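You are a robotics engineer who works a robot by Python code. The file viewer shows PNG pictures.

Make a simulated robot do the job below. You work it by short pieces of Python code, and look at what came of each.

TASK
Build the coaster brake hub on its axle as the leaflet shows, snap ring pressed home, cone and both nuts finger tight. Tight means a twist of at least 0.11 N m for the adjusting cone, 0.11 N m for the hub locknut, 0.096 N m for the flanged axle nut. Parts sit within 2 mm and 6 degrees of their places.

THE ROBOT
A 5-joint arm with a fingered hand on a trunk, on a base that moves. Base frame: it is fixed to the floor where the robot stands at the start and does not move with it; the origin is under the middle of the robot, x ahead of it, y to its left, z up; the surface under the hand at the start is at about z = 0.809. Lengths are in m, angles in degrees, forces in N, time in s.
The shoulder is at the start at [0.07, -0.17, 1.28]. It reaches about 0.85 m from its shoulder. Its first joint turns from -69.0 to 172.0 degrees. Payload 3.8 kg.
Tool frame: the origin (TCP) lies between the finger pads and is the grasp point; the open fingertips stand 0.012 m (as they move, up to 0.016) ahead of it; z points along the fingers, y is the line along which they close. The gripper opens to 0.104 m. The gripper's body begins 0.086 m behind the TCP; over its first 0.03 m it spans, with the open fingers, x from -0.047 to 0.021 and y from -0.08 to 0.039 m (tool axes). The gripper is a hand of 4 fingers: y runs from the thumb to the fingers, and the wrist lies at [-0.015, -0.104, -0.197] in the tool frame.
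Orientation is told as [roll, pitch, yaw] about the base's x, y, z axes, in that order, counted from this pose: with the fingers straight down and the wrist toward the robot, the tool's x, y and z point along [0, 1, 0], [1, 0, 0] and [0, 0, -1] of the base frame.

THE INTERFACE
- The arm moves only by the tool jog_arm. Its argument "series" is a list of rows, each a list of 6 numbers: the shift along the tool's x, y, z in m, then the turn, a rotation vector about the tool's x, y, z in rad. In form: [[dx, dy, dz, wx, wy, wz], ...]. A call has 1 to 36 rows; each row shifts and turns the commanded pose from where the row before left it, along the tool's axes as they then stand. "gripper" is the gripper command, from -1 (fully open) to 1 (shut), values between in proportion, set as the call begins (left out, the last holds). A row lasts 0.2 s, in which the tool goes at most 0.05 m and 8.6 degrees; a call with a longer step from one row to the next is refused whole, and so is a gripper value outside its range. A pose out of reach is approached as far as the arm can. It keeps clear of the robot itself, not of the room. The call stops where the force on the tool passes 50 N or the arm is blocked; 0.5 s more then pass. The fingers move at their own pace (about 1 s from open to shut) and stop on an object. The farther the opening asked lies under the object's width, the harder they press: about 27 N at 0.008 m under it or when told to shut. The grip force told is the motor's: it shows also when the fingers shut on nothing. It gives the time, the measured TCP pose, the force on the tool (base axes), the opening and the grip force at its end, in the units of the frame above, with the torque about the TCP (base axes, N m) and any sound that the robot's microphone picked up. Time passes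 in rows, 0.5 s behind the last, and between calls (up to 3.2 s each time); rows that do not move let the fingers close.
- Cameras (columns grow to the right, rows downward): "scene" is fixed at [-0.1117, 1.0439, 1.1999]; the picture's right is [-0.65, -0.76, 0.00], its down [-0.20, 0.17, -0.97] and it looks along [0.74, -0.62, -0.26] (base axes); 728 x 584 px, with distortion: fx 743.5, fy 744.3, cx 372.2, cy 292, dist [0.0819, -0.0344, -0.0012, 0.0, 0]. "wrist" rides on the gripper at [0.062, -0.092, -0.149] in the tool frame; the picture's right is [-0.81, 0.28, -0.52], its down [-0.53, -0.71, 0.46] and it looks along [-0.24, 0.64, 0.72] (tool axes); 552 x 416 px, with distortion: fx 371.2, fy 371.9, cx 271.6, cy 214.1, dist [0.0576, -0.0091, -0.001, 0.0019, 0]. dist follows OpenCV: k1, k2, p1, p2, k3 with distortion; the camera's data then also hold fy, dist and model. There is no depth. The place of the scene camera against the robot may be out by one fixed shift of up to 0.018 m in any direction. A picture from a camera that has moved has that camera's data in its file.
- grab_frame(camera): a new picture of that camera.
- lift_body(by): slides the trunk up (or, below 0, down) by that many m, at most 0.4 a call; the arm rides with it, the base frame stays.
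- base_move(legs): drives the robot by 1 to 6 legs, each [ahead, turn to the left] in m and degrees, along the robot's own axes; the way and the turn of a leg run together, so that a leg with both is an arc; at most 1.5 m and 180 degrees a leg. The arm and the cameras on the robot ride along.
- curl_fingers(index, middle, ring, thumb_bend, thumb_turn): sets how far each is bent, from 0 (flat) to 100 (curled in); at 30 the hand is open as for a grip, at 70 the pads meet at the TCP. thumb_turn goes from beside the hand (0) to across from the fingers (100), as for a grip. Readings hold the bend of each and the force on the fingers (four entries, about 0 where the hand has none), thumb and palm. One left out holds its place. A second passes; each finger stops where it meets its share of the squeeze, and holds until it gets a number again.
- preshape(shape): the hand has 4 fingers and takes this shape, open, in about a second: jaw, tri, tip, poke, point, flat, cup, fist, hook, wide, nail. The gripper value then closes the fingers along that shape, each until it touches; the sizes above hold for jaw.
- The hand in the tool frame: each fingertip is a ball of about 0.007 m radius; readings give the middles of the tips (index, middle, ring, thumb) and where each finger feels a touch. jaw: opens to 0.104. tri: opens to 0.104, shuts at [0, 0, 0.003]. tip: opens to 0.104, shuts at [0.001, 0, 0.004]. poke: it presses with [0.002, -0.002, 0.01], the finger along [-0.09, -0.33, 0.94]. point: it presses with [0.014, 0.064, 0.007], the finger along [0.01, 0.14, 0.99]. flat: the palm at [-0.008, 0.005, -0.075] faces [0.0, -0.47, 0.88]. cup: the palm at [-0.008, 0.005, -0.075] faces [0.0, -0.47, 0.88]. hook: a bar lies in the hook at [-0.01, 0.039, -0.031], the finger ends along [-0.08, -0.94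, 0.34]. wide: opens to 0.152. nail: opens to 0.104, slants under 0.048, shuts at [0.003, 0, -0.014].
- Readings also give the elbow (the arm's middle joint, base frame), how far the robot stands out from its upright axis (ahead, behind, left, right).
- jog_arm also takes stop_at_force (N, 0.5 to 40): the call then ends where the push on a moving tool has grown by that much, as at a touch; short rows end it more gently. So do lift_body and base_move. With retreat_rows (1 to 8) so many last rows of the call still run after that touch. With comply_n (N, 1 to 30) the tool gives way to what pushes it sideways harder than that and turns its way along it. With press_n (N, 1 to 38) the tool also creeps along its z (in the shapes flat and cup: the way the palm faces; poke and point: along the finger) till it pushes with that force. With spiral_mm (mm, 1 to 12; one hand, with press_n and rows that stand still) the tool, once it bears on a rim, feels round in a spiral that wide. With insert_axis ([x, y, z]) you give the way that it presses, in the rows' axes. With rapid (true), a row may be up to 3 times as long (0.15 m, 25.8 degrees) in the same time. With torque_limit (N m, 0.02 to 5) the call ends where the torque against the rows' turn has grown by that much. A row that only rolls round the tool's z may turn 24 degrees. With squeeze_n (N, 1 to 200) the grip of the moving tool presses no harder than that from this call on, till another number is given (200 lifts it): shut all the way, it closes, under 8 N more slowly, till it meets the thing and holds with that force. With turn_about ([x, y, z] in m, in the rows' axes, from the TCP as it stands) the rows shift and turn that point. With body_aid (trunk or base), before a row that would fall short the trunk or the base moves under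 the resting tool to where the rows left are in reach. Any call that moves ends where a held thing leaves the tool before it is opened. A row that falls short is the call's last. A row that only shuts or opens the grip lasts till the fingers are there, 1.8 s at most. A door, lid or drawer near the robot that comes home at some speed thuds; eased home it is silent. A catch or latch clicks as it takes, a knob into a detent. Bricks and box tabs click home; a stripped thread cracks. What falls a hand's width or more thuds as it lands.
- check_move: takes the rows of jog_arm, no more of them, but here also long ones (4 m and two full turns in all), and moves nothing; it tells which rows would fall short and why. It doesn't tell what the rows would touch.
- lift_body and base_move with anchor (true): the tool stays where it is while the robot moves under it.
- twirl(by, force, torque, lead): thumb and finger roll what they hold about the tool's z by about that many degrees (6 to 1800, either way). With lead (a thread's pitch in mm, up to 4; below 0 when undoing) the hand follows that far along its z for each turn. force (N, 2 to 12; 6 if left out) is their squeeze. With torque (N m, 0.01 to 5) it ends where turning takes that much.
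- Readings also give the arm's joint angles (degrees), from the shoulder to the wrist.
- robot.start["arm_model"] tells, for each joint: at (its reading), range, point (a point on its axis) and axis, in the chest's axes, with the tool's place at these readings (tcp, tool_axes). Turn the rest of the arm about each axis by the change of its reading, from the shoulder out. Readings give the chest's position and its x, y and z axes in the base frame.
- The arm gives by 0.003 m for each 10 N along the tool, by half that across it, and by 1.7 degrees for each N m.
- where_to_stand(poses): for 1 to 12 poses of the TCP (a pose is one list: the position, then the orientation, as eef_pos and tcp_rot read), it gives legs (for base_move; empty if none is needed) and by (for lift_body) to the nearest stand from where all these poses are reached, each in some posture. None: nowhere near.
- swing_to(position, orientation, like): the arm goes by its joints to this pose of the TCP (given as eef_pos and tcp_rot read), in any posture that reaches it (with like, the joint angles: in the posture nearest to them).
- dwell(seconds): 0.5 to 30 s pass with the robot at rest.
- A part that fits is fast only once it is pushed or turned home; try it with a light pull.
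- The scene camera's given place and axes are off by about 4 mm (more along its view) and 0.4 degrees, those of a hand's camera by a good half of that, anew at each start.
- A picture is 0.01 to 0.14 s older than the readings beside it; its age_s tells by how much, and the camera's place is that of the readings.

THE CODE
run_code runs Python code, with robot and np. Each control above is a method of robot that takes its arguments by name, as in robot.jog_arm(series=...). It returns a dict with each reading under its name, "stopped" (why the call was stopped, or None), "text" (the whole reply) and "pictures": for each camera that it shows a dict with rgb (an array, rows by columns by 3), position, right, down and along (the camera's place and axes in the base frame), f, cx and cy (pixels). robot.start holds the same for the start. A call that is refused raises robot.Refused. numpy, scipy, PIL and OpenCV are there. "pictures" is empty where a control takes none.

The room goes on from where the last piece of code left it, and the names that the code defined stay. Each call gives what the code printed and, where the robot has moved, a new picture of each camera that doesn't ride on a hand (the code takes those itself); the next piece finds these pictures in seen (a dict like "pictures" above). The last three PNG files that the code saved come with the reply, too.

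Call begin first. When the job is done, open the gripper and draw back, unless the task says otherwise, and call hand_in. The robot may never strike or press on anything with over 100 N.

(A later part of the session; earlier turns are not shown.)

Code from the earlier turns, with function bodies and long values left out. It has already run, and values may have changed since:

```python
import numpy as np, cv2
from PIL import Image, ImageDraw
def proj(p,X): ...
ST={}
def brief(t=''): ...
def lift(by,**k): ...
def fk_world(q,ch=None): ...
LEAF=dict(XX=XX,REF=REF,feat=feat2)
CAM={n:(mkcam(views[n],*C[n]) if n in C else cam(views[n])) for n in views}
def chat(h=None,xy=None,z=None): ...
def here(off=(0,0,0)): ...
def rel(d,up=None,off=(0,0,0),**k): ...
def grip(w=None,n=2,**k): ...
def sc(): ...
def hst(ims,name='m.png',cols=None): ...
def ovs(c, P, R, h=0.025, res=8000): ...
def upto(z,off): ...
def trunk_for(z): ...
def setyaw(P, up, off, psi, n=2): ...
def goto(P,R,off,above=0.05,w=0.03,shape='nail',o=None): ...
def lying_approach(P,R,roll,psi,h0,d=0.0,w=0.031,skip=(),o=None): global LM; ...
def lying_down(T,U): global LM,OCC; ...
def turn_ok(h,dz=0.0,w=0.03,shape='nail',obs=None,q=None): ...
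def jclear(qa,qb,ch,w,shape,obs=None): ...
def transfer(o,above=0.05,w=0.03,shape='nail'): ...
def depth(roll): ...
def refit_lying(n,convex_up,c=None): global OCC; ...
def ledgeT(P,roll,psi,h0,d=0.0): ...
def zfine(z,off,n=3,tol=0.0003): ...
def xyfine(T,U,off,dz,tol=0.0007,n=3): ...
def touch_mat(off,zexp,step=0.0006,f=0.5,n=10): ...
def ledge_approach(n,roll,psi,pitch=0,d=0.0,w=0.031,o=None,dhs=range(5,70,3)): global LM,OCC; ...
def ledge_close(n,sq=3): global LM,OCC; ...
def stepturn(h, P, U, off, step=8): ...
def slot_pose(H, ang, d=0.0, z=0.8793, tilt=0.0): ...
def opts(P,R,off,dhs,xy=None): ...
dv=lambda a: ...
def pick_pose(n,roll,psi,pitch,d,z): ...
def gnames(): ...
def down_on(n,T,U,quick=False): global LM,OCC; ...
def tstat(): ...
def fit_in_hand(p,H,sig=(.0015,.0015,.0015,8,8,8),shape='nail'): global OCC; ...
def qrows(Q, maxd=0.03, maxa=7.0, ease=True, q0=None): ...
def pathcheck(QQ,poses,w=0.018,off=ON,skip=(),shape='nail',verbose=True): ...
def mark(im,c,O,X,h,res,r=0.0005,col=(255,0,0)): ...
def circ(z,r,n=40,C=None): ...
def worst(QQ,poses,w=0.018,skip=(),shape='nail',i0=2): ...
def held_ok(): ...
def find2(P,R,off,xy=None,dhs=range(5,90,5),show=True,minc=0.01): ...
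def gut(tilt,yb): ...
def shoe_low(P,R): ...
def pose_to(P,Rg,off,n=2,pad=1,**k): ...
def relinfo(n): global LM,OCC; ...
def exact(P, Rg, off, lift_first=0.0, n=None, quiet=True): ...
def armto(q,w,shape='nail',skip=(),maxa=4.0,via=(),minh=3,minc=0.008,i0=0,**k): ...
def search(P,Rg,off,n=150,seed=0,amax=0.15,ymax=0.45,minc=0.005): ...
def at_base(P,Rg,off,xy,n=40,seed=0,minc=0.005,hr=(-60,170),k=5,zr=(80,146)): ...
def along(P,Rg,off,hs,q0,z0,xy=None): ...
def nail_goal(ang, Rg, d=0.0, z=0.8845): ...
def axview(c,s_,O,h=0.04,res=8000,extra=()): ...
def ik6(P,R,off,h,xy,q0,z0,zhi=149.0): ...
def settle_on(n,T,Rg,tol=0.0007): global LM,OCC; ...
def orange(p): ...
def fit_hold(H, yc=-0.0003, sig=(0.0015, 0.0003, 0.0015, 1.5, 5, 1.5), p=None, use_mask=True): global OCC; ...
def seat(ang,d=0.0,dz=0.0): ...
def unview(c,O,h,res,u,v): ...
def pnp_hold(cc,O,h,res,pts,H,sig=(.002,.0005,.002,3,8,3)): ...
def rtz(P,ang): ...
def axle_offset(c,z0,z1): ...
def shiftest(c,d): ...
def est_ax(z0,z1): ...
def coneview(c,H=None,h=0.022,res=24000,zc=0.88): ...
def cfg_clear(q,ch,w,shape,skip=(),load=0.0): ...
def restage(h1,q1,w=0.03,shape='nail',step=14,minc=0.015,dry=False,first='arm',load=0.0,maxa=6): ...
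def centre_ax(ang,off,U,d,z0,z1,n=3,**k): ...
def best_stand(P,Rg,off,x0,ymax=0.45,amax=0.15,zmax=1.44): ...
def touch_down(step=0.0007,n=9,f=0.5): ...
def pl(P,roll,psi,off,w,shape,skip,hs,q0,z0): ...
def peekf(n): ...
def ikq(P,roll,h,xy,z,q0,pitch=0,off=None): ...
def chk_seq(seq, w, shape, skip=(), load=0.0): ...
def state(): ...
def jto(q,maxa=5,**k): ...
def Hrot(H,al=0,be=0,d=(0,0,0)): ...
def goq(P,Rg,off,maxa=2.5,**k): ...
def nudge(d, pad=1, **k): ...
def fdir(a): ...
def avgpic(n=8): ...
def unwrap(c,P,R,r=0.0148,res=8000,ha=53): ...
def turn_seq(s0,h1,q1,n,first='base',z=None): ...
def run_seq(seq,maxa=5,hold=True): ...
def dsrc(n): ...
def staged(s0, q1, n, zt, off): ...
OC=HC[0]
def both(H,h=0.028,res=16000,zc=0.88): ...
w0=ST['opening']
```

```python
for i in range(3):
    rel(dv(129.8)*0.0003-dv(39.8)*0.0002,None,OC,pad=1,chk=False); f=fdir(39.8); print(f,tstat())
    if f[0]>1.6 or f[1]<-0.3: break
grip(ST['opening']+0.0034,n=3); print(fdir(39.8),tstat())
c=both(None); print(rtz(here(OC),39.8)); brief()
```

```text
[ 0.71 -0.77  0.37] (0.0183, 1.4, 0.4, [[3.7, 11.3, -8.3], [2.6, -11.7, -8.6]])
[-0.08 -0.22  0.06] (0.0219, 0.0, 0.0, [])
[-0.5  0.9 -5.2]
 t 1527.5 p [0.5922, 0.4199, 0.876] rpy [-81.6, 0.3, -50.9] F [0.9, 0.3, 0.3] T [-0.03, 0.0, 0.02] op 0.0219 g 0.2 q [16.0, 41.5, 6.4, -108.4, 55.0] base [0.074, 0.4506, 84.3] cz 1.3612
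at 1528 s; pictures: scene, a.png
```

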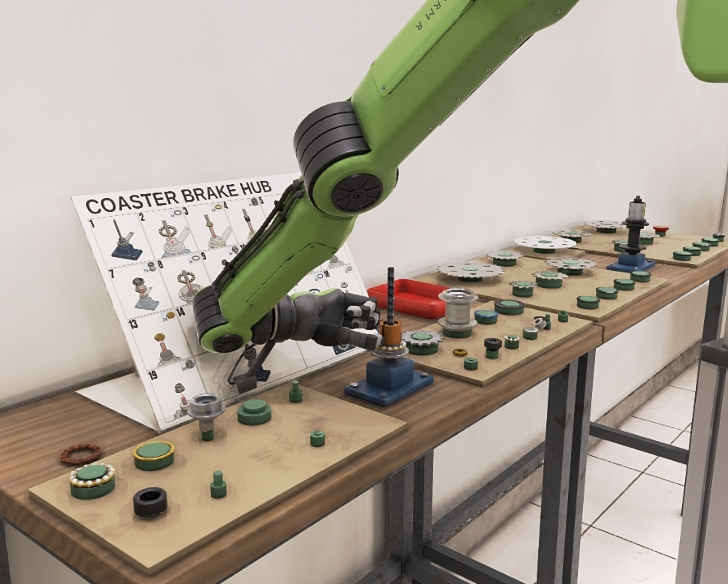

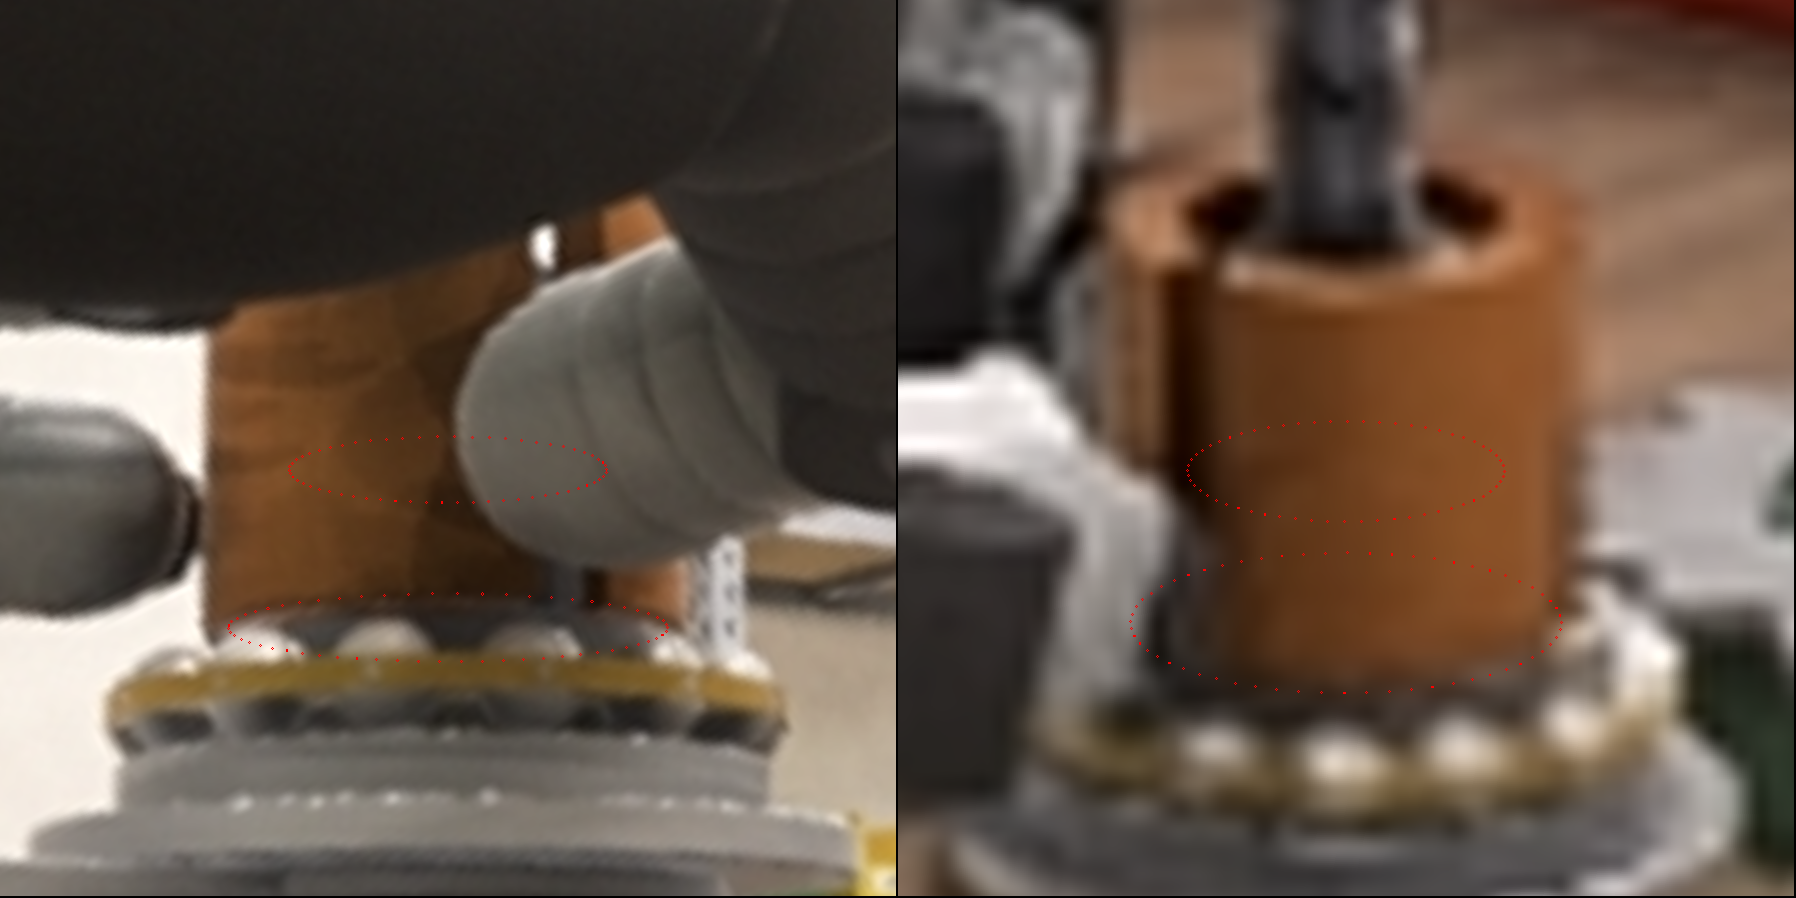

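```python
grip(0.0255,n=3); grip(0.030,n=3); print(fdir(39.8),tstat())
lift(0.004)
rel(dv(39.8)*0.007,None,OC,pad=1,chk=False); print(fdir(39.8),tstat())
lift(0.035,stop_at_force=2); brief()
c=both(None,zc=0.884)
```

```text
[-0.1  -0.1   0.33] (0.03, 0.0, 0.0, [])
[-0.11  0.13  0.44] (0.03, 0.0, 0.0, [])
 t 1534.9 p [0.5993, 0.4244, 0.9155] rpy [-82.0, 0.1, -49.6] F [-0.4, -0.2, 0.6] T [0.0, 0.01, 0.01] op 0.03 g 0.0 q [13.9, 41.6, 11.1, -111.0, 54.4] base [0.074, 0.4506, 84.3] cz 1.3969
at 1535 s; pictures: scene, a.png
```

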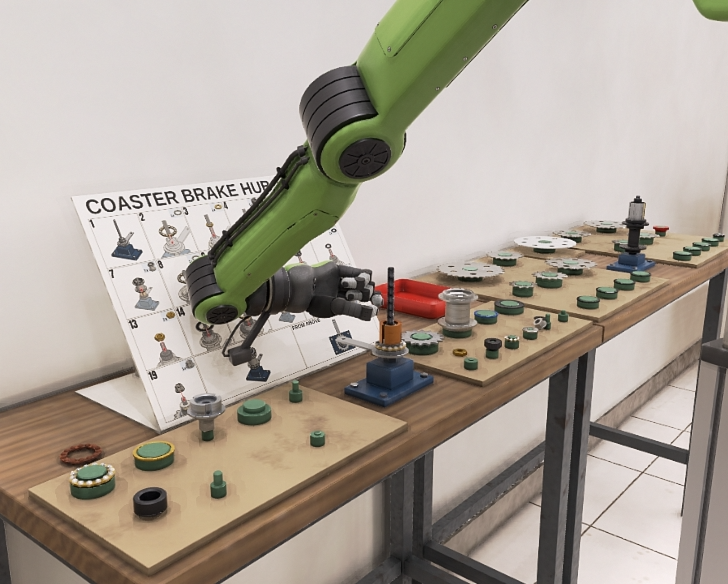

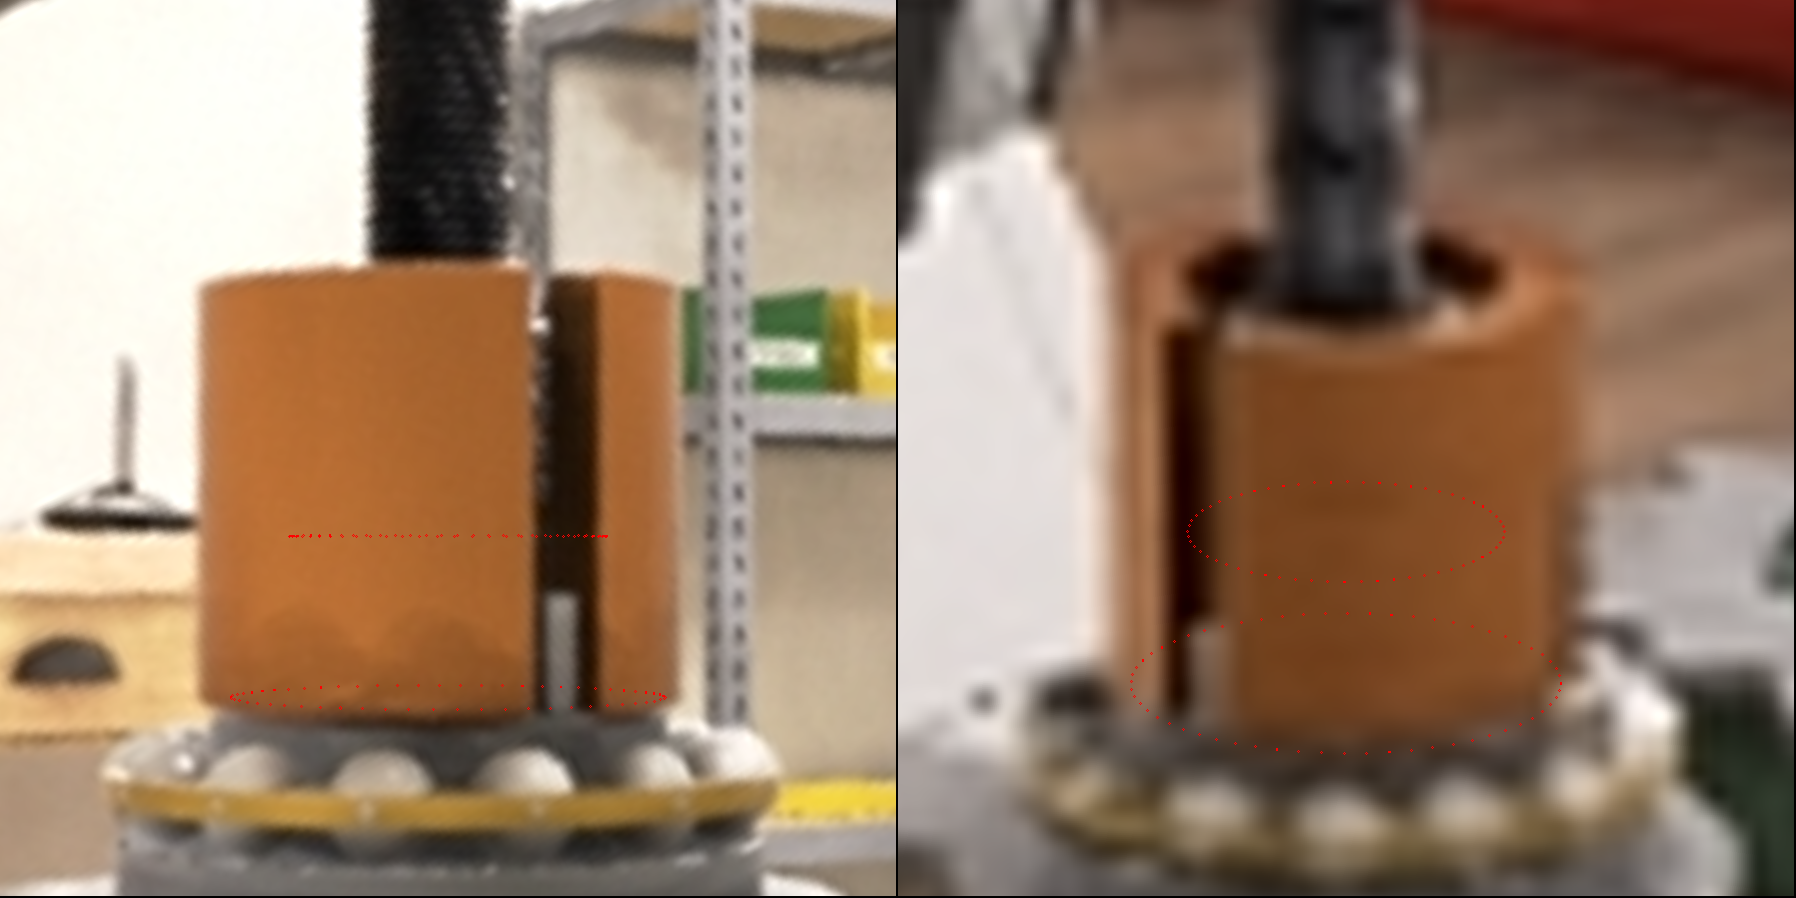

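```python
h,xy,z,q=state()
seq=[(h,xy,z,q),(h,xy,1.43,q),(h,xy,1.43,np.array([17,41,11,-111,57.])),(h,xy,1.485,np.array([17,41,11,-111,57.])),(h,xy,1.485,np.array([22,38,12,-108,66.])),(h,xy,1.485,np.array([5,30,75,-105,100.]))]
for a,b in zip(seq[:-1],seq[1:]): print(np.round(fk_world(b[3],chat(*b[:3]))[0],3),chk_seq([a,b],0.03,'nail'))
dsrc('handcaps'); dsrc('pair'); dsrc('solve'); dsrc('axview')
ims=[]
for k in CAM:
    c=CAM[k]
    try:
        uv=proj(c,np.array([0.4968,0.8029,0.82])); d=np.linalg.norm(np.array(c['position'])-[0.4968,0.8029,0.82])
        if 30<uv[0]<520 and 30<uv[1]<390 and (np.array([0.4968,0.8029,0.82])-c['position'])@c['along']>0: print(k,round(d,3),np.round(uv))
    except Exception as e: print(k,e)
```

```text
[0.599 0.425 0.948] ((0.013, (18.5, 'index0', 'axle'), (0.013, 'cam-table'), [0.599, 0.425, 0.915]), np.float64(0.915))
[0.597 0.452 0.942] ((0.0185, (18.5, 'index0', 'axle'), (0.033, 'fore-leaf'), [0.599, 0.425, 0.948]), np.float64(0.942))
[0.597 0.452 0.997] ((0.026, (26.0, 'index0', 'axle'), (0.035, 'fore-leaf'), [0.597, 0.452, 0.942]), np.float64(0.942))
[0.59  0.51  0.966] ((0.0354, (35.4, 'index0', 'axle'), (0.062, 'fore-leaf'), [0.597, 0.452, 0.997]), np.float64(0.966))
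[0.566 0.728 0.932] ((0.0642, (64.2, 'thumb0', 'driver'), (0.107, 'cam-leaf'), [0.604, 0.645, 0.921]), np.float64(0.92))
handcaps : w 2 / 0.007 + =>h; shape nail bool(==) ? 0.002 h -0.014 0.003 h 0.017 + -0.019 0.008 h 0.028 + -0.04 (0.012, 0.037, -0.078) =>idx; 0.002 h neg -0.015 0.002 h neg 0.022 - -0.021 (0.002, -0.045, -0.055) (0.004, -0.025, -0.09) =>th; shape tri bool(==) ? 0.009 0.0 =>xi; ('xi', 'h') 0.004 xi 0.002 + 0.7 h * 0.015 + -0.01 xi 0.005 + 0.4 h * 0.029 + -0.033 (0.012, 0.037, -0.078) =>idx; 0 h neg 0.003 0 -0.68 h * 0.017 - -0.017 0.002 -0.25 h * 0.031 - -0.052 (0.004, -0.025, -0.09) =>th; =>C; range 3 () =>('i', 'C'); append index%d i % ('idx', 'i') [] ('idx', 'i') 1 + [] (0.0072, 0.008, 0.009) i [] () ; C append thumb%d i % ('th', 'i') [] ('th', 'i') 1 + [] (0.008, 0.01, 0.019) i [] () ; ; shape tri bool(==) ? idx =>p; -0.009 p 1 [] p 2 [] ; =>m; =>p; range 3 () =>('i', 'C'); append middle%d i % ('m', 'i') [] ('m', 'i') 1 + [] 0.008 () ; ; shape tri bool(!=) ? (('middle', -0.009),) () (('ring', -0.026),) + =>('n', 'x'); ('C', 'n') 0 + x -0.004 -0.05 x 0.002 -0.033 0.008 n 1 + x 0.002 -0.033 x 0.03 -0.032 0.008 n 2 + x 0.03 -0.032 x 0.037 -0.078 0.009 += =>C; ; (-0.033, -0.012, 0.009) =>('x', 'C'); append palm x 0.035 -0.082 x 0.7 * -0.035 -0.118 0.016 () ; ; C ret ; =>p;
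pair : sc () =>s_; hst top ('c', 'O') ('h', 'res') ('rs', 'gam') ('gam',) () side ('s_', 'O') O 2 [] dz - O 2 [] 2 h * + dz - h 1.3 * ('res', 'rs') =>('r', 'r'); O 2 [] ; =>r; gam ('gam',) () name () ; LAST update ('c', 's_') np array O () ('c', 's', 'O') () ; ; =>r;
solve : LAST c [] LAST s [] LAST O [] =>('O', 's_'); =>('c', 'O'); np array ('dx', 'dy') 0 () 0.001 * + =>('a', 'O'); s_ position [] - =>f; 0 f 2 f np linalg norm f () /= =>('f', 'O'); np cross f EZ () du * 0.001 * + EZ dz * 0.001 * + =>b; <code> =>nn; tri c position [] nn ('a', 'c') position [] - () s_ position [] nn ('b', 's_') position [] - () () =>('X', 'e'); c R [] T ('X', 'c') tcp [] - @ =>off; print X X res np round e 0 [] 2000.0 * 2 () off off 1000.0 * () ; off ret
axview : cur () =>('t', 'Rt'); t np array ST fingertips [] () Rt T @ + =>tp; =>ims; ('c', 's_') =>cc; Image fromarray ovs ('cc', 'O') None ('h', 'res') () () =>im; mark ('im', 'cc') ('O', 'tp') 0 3 [] ('h', 'res') 0.007 (0, 0, 255) () ; mark ('im', 'cc') O np vstack circ 0.9695 0.0044 24 () circ 0.93 0.0044 24 () circ 0.8925 0.007 () circ 0.88 0.0095 () circ 0.8665 0.0135 () list extra () + () ('h', 'res') 0.0001 () ; ims append np array im () () ; ; ims ret
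w1 The truth value of an array with more than one element is ambiguous. Use a.any() or a.all()
L1 The truth value of an array with more than one element is ambiguous. Use a.any() or a.all()
L2 The truth value of an array with more than one element is ambiguous. Use a.any() or a.all()
L3 The truth value of an array with more than one element is ambiguous. Use a.any() or a.all()
L4 The truth value of an array with more than one element is ambiguous. Use a.any() or a.all()
s1 The truth value of an array with more than one element is ambiguous. Use a.any() or a.all()
s2 The truth value of an array with more than one element is ambiguous. Use a.any() or a.all()
s3 The truth value of an array with more than one element is ambiguous. Use a.any() or a.all()
s4 The truth value of an array with more than one element is ambiguous. Use a.any() or a.all()
s5 The truth value of an array with more than one element is ambiguous. Use a.any() or a.all()
s6 The truth value of an array with more than one element is ambiguous. Use a.any() or a.all()
s7 The truth value of an array with more than one element is ambiguous. Use a.any() or a.all()
c0 The truth value of an array with more than one element is ambiguous. Use a.any() or a.all()
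c1 The truth value of an array with more than one element is ambiguous. Use a.any() or a.all()
c2 The truth value of an array with more than one element is ambiguous. Use a.any() or a.all()
c3 The truth value of an array with more than one element is ambiguous. Use a.any() or a.all()
c4 The truth value of an array with more than one element is ambiguous. Use a.any() or a.all()
c5 The truth value of an array with more than one element is ambiguous. Use a.any() or a.all()
c6 The truth value of an array with more than one element is ambiguous. Use a.any() or a.all()
c7 The truth value of an array with more than one element is ambiguous. Use a.any() or a.all()
c8 The truth value of an array with more than one element is ambiguous. Use a.any() or a.all()
c9 The truth value of an array with more than one element is ambiguous. Use a.any() or a.all()
S The truth value of an array with more than one element is ambiguous. Use a.any() or a.all()
d0 The truth value of an array with more than one element is ambiguous. Use a.any() or a.all()
d1 The truth value of an array with more than one element is ambiguous. Use a.any() or a.all()
d2 The truth value of an array with more than one element is ambiguous. Use a.any() or a.all()
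d3 The truth value of an array with more than one element is ambiguous. Use a.any() or a.all()
d4 The truth value of an array with more than one element is ambiguous. Use a.any() or a.all()
d5 The truth value of an array with more than one element is ambiguous. Use a.any() or a.all()
e1 The truth value of an array with more than one element is ambiguous. Use a.any() or a.all()
e2 The truth value of an array with more than one element is ambiguous. Use a.any() or a.all()
e3 The truth value of an array with more than one element is ambiguous. Use a.any() or a.all()
f1 The truth value of an array with more than one element is ambiguous. Use a.any() or a.all()
f2 The truth value of an array with more than one element is ambiguous. Use a.any() or a.all()
f3 The truth value of an array with more than one element is ambiguous. Use a.any() or a.all()
g1 The truth value of an array with more than one element is ambiguous. Use a.any() or a.all()
g2 The truth value of an array with more than one element is ambiguous. Use a.any() or a.all()
g3 The truth value of an array with more than one element is ambiguous. Use a.any() or a.all()
g4 The truth value of an array with more than one element is ambiguous. Use a.any() or a.all()
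g5 The truth value of an array with more than one element is ambiguous. Use a.any() or a.all()
g6 The truth value of an array with more than one element is ambiguous. Use a.any() or a.all()
g7 The truth value of an array with more than one element is ambiguous. Use a.any() or a.all()
b1 The truth value of an array with more than one element is ambiguous. Use a.any() or a.all()
b2 The truth value of an array with more than one element is ambiguous. Use a.any() or a.all()
k1 The truth value of an array with more than one element is ambiguous. Use a.any() or a.all()
k2 The truth value of an array with more than one element is ambiguous. Use a.any() or a.all()
Bseat The truth value of an array with more than one element is ambiguous. Use a.any() or a.all()
drv1 The truth value of an array with more than one element is ambiguous. Use a.any() or a.all()
drv2 The truth value of an array with more than one element is ambiguous. Use a.any() or a.all()
at 1535 s; pictures: none, as the robot has not moved
```

```python
ok=run_seq(seq[1:],maxa=5,hold=False); brief()
def pj1(c,X): return np.asarray(proj(c,np.array(X,float).reshape(-1,3))).reshape(-1,2)[0]
def views(X,dmax=0.4):
    out=[]
    for k,c in CAM.items():
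        if k=='S': continue
        d=np.array(X)-np.array(c['position'])
        if d@np.array(c['along'])<0.7*np.linalg.norm(d): continue
        uv=pj1(c,X)
        if 25<uv[0]<527 and 25<uv[1]<391 and np.linalg.norm(d)<dmax: out.append((round(np.linalg.norm(d),3),k,np.round(uv).tolist()))
    return sorted(out)
print(views([0.4968,0.8029,0.82]))
print(type(LEAF), getattr(LEAF,'shape',None), getattr(LEAF,'size',None))
import os; print(os.listdir('.'))
dsrc('rect')
```

```text
t 1543.8 p [0.5645, 0.7281, 0.9303] rpy [-15.3, 2.3, -30.2] F [0.2, 1.1, 0.1] T [0.02, -0.01, 0.01] op 0.03 g 0.2 q [5.0, 29.8, 75.2, -104.9, 99.9] base [0.074, 0.4506, 84.3] cz 1.484
[(np.float64(0.233), 'e2', [190.0, 230.0]), (np.float64(0.262), 'g7', [64.0, 149.0]), (np.float64(0.281), 'd3', [182.0, 154.0]), (np.float64(0.294), 'g5', [98.0, 141.0]), (np.float64(0.303), 'f3', [63.0, 139.0]), (np.float64(0.307), 'd4', [45.0, 73.0]), (np.float64(0.314), 'd0', [129.0, 280.0]), (np.float64(0.316), 'g4', [69.0, 96.0]), (np.float64(0.323), 'g6', [35.0, 99.0]), (np.float64(0.357), 's2', [125.0, 170.0]), (np.float64(0.362), 'g2', [85.0, 39.0])]
<class 'dict'> None None
['s3.png', 'now.json', '.link', 'r1.png', 'r.png', 'lib9.py', 'lib3.py', 'leaf.png', '.new', 'a.png', 'lib4.py', '.mark', 'lib8.py', 'c.png', 'w.png', '.shown', 's2.png', 'lib10.py', 's1.png', 'lib6.py', 'pics.pkl', 'lib.py', 'lib2.py', 'printed.txt', 'lib5.py', 'r2.png', 'lib7.py', 'pics', 'm.png', 'b.png']
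rect : np arange ('u0', 'u1') 1 res / () =>us; np arange ('v0', 'v1') 1 res / () =>vs; np meshgrid ('us', 'vs') () =>('U', 'V'); LP U (Ellipsis, None) [] LU * + V (Ellipsis, None) [] LV * + =>X; proj ('p', 'X') reshape -1 3 () () reshape U shape (2,) + () astype np float32 () =>uv; cv2 remap p rgb [] uv (Ellipsis, 0) [] uv (Ellipsis, 1) [] cv2 INTER_CUBIC () =>im; name ? Image fromarray im () save name () ; im ret
at 1544 s; pictures: scene
```

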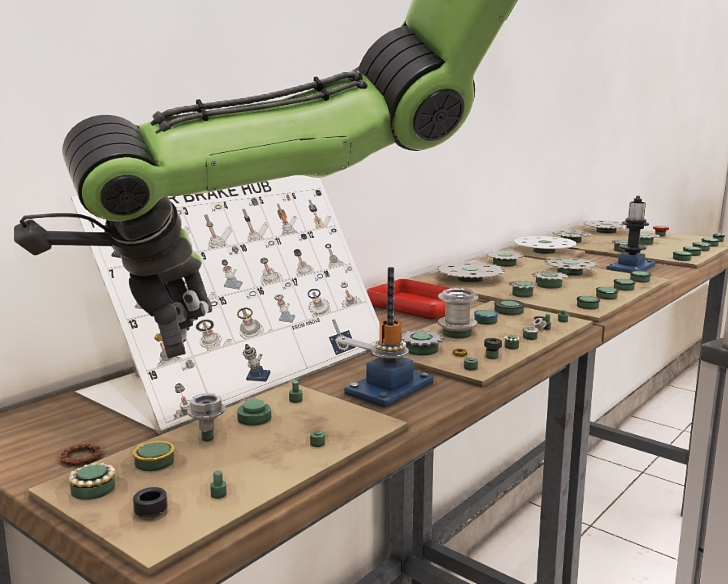

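```python
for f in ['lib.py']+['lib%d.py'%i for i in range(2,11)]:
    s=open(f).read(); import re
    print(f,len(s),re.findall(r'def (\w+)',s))
im=Image.open('leaf.png'); print(im.size); print({k:(getattr(v,'shape',None) or type(v)) for k,v in LEAF.items()})
im.save('b.png')
```

```text
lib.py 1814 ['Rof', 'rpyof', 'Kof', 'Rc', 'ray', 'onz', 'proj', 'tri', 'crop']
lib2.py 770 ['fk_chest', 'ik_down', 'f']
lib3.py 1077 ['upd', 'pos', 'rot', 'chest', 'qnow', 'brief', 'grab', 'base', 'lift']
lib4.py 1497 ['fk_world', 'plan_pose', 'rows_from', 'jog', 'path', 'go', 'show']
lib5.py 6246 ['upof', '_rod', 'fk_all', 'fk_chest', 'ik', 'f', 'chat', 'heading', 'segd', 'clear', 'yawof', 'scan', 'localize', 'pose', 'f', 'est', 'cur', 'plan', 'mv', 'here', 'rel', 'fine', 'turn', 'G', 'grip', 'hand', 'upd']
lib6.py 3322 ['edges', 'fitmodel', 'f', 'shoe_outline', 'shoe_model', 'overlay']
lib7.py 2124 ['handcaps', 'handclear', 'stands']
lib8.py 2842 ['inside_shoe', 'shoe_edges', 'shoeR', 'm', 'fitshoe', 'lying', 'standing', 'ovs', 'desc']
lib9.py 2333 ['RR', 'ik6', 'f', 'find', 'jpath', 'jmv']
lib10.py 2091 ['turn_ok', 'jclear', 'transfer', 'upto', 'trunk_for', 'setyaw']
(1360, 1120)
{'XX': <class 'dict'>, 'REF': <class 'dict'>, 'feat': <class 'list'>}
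at 1544 s; pictures: b.png
```

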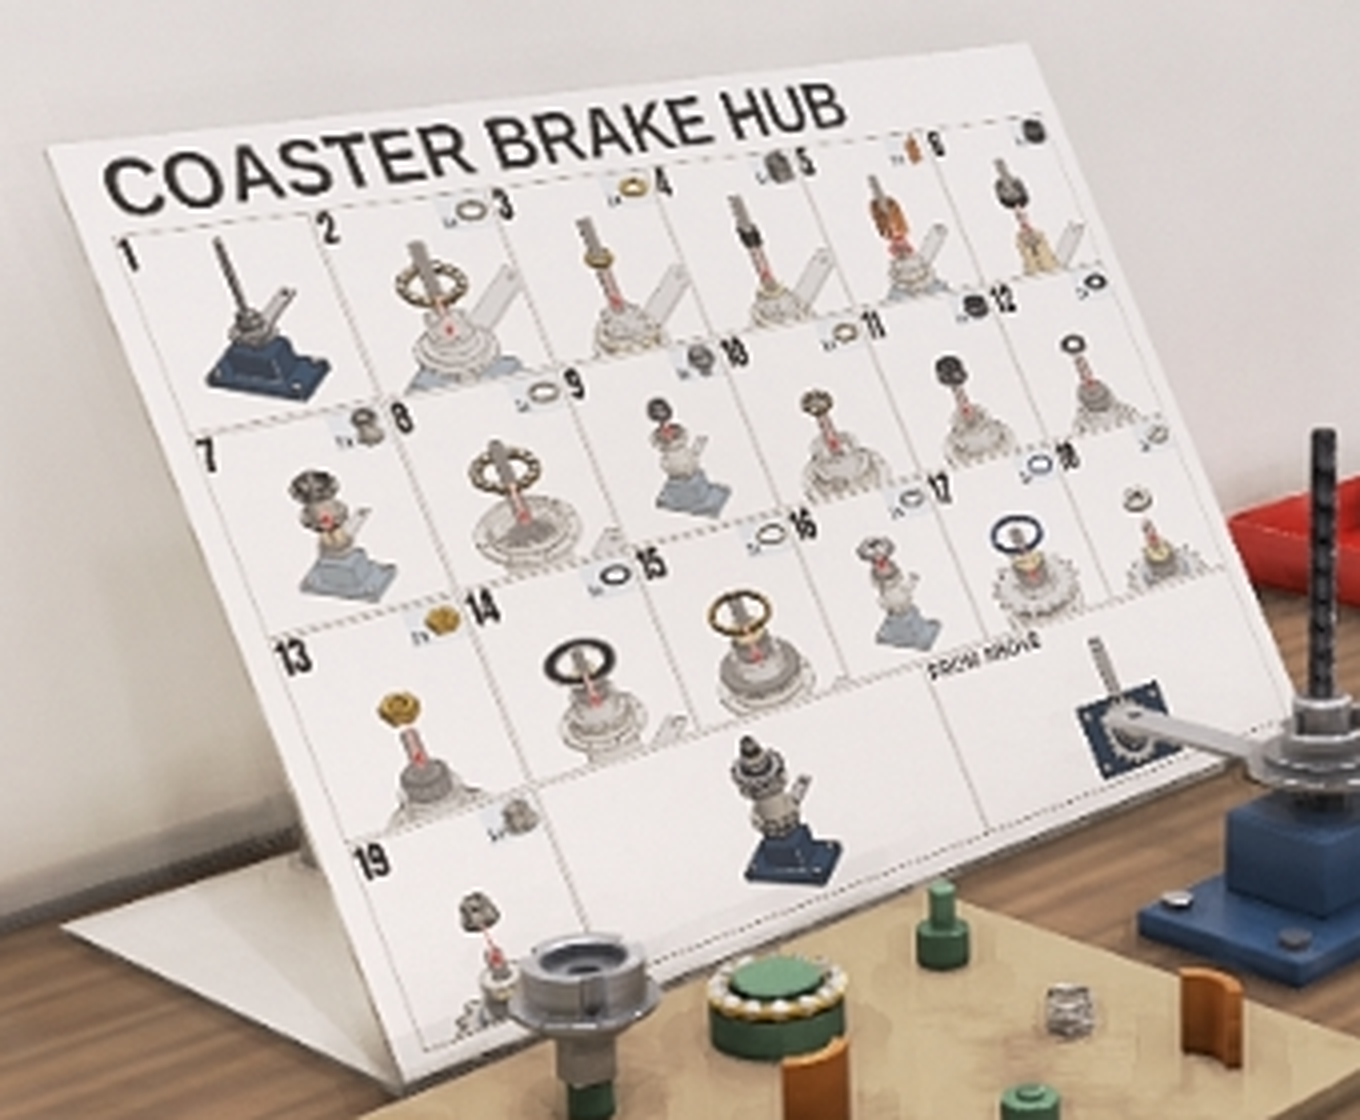

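```python
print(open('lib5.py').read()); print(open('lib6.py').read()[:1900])
PCL=np.array([0.4968,0.8029,0.819])
ims=[ovs(CAM[k],PCL,None,0.025,10000) for k in ('e2','g7','d3')]+[ovs(sc(),PCL,None,0.025,10000)]
hst(ims,'a.png',cols=4)
```

```text
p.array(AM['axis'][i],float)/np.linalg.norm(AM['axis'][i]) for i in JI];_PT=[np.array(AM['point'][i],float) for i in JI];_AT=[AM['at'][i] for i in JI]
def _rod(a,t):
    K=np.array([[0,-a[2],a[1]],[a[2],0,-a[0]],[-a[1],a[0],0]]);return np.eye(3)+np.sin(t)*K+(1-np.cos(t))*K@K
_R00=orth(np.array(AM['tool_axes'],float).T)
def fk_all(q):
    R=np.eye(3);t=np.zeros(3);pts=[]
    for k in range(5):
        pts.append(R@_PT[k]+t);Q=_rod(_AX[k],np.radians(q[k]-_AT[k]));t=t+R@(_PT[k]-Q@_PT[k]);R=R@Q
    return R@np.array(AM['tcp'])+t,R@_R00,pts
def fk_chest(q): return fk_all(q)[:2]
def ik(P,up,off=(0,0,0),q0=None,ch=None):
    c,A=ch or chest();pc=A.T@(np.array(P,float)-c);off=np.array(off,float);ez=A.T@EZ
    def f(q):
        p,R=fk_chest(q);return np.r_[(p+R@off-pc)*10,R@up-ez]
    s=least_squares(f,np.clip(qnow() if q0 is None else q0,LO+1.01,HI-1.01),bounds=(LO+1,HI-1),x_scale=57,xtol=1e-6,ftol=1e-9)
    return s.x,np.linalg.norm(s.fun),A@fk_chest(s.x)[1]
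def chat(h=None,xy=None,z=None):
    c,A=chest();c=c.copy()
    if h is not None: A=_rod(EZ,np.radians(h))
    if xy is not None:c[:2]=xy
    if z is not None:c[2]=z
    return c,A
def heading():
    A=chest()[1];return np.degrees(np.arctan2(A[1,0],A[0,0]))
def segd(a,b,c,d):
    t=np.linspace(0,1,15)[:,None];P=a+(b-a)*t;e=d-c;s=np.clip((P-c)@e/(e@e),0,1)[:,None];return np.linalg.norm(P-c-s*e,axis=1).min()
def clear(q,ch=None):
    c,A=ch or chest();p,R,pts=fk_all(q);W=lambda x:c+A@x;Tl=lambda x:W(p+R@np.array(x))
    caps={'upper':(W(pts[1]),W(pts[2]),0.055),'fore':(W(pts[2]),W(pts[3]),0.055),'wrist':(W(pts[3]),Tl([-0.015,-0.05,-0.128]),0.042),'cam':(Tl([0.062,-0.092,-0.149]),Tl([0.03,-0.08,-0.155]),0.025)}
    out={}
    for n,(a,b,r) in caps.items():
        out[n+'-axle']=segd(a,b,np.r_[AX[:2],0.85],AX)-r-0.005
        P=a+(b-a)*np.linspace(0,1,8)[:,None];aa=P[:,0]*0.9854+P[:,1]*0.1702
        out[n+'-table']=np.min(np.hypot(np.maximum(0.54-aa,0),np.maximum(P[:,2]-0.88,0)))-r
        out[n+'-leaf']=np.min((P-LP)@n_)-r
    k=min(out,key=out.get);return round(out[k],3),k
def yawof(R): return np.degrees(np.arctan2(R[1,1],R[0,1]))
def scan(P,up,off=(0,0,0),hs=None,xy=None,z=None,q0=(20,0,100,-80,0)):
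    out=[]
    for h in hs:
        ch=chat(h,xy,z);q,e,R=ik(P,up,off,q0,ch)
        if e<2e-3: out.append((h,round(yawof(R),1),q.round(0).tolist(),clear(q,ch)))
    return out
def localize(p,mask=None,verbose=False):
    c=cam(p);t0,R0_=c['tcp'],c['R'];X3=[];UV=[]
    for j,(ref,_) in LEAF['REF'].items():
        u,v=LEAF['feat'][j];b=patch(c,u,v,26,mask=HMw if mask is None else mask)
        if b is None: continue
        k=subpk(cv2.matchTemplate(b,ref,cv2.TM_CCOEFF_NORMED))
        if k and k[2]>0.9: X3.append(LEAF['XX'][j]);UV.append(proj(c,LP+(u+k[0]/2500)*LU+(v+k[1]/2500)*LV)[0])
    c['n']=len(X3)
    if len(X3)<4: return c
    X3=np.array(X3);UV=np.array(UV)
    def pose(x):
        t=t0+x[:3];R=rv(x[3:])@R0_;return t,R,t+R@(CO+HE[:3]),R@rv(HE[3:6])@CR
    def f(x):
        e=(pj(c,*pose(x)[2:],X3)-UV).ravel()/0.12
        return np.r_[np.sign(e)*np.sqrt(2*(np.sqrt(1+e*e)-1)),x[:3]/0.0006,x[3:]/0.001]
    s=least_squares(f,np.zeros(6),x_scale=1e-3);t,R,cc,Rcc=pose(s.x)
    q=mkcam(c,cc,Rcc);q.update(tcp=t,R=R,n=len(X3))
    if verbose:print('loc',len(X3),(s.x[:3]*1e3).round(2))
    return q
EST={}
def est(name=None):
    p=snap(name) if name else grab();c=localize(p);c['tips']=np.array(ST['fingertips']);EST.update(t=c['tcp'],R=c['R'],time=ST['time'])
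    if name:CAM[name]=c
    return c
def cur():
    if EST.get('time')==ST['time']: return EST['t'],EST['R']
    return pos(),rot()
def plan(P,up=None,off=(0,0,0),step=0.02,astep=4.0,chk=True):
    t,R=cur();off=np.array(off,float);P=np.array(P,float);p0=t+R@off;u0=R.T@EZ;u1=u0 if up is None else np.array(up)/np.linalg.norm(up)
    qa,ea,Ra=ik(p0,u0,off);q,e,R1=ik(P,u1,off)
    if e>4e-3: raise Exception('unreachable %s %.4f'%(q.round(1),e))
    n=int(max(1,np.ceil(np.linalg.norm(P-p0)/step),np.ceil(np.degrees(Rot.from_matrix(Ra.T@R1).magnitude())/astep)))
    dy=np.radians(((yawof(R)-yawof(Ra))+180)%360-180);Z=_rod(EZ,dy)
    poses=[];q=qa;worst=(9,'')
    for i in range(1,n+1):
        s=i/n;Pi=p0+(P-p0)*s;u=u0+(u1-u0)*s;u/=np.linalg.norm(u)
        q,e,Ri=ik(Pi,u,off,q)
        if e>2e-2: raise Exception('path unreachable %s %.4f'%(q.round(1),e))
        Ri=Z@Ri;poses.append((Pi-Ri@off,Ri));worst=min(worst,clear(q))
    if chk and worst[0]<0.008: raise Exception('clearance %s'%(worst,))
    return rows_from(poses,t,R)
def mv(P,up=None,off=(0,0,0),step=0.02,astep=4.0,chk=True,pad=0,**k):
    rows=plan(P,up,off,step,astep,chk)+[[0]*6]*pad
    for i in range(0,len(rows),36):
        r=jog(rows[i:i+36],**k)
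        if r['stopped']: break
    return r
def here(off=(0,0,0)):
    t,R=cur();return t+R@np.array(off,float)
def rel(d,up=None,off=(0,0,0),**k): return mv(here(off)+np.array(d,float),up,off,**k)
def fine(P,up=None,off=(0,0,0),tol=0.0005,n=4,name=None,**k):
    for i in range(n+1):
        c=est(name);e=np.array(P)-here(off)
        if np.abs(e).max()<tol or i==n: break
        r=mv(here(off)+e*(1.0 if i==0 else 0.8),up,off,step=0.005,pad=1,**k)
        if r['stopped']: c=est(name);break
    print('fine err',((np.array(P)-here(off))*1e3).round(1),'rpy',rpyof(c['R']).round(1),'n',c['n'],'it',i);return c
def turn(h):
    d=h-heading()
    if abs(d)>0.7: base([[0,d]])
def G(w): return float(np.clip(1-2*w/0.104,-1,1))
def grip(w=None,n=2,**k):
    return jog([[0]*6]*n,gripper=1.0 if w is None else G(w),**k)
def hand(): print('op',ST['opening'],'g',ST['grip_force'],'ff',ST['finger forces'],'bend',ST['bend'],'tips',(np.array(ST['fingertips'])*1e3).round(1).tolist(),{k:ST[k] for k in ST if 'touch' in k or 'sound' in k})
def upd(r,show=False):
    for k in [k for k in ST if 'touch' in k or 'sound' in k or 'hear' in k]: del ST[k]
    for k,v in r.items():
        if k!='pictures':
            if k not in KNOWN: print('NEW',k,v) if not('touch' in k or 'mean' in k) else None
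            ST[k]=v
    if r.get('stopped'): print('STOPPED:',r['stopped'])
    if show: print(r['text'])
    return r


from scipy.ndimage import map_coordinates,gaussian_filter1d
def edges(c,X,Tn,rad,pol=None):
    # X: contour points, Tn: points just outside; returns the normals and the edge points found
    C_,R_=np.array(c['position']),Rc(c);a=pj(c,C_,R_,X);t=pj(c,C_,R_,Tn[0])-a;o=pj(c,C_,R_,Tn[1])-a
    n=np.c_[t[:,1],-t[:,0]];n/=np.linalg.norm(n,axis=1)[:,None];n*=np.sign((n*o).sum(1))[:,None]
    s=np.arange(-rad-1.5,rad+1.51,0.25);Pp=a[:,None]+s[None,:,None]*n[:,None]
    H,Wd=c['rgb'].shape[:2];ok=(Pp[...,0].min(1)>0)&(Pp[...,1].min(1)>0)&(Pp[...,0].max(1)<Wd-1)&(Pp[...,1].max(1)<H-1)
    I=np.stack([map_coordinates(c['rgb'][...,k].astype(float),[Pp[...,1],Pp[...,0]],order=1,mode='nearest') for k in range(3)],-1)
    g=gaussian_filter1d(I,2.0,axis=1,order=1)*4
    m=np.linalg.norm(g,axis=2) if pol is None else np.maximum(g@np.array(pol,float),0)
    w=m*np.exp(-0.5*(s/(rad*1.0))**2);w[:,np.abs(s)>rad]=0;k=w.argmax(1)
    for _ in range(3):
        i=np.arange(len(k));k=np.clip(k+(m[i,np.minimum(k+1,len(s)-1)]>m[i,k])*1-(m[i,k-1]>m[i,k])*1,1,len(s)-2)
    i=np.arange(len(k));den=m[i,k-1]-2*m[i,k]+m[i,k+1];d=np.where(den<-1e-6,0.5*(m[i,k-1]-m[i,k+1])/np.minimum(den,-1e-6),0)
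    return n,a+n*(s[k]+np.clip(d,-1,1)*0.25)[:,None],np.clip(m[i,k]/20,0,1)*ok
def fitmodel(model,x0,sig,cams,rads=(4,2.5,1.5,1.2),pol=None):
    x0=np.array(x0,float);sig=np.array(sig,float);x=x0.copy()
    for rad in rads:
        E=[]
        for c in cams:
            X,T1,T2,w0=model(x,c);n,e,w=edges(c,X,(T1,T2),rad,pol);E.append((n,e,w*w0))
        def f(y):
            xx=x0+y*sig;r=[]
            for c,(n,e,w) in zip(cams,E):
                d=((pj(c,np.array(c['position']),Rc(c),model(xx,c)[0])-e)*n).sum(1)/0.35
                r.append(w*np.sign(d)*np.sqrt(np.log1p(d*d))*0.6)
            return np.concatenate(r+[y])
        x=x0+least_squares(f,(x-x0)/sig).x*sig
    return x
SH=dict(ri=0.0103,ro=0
at 1544 s; pictures: a.png
```

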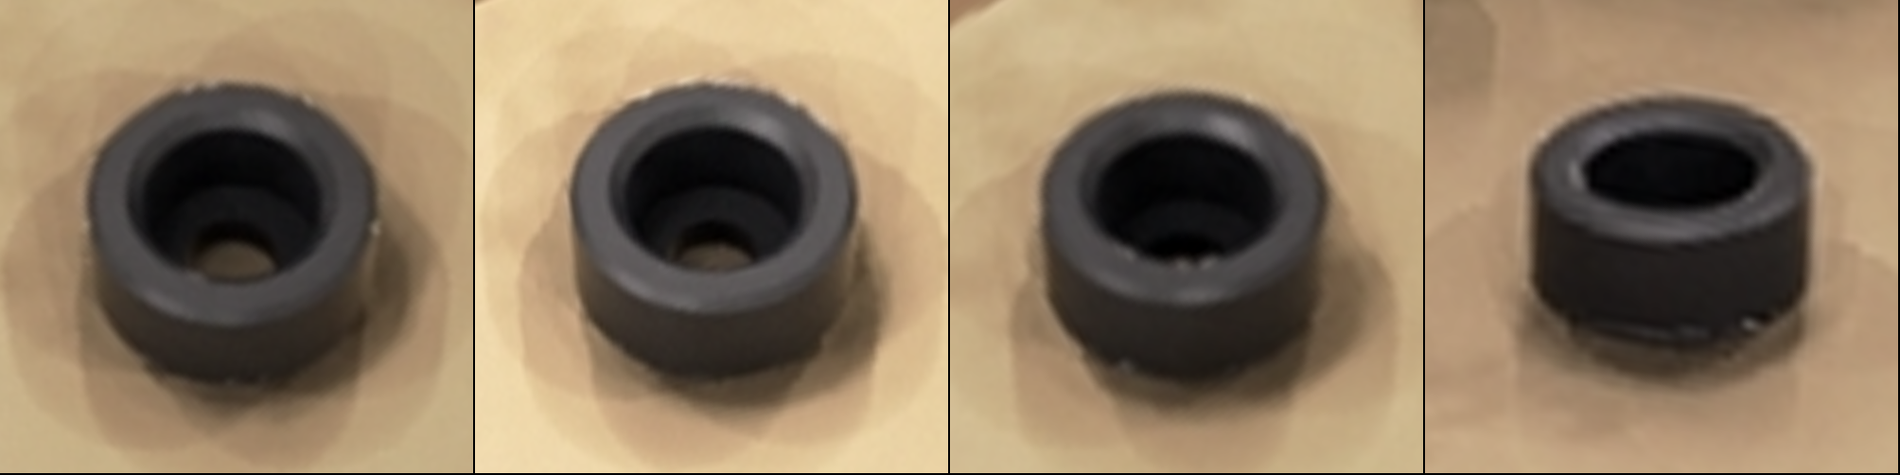

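```python
dsrc('setocc'); dsrc('visible'); dsrc('sc'); dsrc('scam'); dsrc('fused'); dsrc('axle_offset'); dsrc('shiftest'); dsrc('qrows'); dsrc('hst'); dsrc('mark')
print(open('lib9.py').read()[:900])
```

```text
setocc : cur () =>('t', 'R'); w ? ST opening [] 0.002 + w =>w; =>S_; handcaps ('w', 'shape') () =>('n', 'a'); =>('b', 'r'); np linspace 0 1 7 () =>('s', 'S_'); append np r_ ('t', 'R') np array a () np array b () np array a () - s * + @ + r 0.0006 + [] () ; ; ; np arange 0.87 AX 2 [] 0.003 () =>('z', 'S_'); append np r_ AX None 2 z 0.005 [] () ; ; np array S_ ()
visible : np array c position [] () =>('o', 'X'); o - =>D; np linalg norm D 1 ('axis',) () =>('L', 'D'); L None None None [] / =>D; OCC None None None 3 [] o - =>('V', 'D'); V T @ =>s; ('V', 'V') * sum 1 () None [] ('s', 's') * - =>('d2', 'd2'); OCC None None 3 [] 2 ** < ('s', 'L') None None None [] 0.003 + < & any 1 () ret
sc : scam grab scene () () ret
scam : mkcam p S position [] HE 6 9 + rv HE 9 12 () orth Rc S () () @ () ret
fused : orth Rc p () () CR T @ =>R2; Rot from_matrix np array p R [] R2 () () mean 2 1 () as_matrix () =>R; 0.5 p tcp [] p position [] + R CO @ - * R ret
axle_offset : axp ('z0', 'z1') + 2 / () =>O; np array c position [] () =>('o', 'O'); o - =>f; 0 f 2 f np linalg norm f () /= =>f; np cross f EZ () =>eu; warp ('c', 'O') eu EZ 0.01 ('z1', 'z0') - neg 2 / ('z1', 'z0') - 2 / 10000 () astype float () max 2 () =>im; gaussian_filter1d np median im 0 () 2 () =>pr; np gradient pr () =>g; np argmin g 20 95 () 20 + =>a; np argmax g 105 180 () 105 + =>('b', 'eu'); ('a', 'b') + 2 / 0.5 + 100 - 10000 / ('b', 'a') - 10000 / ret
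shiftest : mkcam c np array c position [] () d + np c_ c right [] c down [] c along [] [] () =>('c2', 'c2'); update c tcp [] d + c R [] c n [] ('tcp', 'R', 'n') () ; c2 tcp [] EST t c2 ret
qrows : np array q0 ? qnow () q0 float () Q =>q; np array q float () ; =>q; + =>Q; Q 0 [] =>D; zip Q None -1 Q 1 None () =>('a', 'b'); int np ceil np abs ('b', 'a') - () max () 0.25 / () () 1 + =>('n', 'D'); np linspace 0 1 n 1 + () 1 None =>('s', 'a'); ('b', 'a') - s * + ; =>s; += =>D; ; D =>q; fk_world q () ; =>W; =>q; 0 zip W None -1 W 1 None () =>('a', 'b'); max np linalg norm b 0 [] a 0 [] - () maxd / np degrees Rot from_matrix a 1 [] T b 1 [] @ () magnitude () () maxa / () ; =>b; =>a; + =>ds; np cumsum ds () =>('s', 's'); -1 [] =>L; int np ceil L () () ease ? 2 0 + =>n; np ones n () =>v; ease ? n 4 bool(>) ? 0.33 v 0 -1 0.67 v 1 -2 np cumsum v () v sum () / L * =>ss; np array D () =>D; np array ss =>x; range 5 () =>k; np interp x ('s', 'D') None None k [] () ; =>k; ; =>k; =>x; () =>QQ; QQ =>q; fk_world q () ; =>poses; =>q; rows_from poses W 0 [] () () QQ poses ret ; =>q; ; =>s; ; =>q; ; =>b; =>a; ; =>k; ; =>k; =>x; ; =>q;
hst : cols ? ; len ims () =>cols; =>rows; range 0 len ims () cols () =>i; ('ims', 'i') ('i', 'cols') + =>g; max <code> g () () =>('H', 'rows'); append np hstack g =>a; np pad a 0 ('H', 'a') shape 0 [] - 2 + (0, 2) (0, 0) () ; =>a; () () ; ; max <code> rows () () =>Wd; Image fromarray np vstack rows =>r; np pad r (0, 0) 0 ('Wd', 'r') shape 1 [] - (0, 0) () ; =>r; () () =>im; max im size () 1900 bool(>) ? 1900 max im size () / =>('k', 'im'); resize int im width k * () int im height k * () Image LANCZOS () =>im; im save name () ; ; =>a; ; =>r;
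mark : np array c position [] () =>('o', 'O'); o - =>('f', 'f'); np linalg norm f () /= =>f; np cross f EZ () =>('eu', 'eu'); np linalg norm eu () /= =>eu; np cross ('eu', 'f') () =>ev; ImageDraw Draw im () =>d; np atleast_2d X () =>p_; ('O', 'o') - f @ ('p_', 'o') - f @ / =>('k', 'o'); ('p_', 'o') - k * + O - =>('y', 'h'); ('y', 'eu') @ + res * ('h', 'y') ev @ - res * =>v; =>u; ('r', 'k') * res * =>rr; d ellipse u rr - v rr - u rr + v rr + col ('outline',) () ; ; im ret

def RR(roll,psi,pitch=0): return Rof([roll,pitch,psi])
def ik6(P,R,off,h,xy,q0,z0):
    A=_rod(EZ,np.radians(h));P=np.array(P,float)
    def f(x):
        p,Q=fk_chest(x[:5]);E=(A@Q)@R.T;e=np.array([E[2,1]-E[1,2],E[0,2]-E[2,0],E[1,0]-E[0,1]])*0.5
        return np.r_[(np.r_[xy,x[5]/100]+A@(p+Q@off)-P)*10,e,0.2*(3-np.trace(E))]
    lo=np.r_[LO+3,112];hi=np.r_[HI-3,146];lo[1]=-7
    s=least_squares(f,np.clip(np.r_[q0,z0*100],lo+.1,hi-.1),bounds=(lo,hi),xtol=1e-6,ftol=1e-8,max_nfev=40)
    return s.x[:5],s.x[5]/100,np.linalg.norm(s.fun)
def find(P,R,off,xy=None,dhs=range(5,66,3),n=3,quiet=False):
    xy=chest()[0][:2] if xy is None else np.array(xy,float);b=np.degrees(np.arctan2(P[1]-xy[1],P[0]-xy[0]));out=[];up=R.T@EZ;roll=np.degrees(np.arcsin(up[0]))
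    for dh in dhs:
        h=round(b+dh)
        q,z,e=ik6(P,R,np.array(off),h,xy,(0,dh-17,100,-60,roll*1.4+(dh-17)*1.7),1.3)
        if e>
at 1544 s; pictures: none, as the robot has not moved
```

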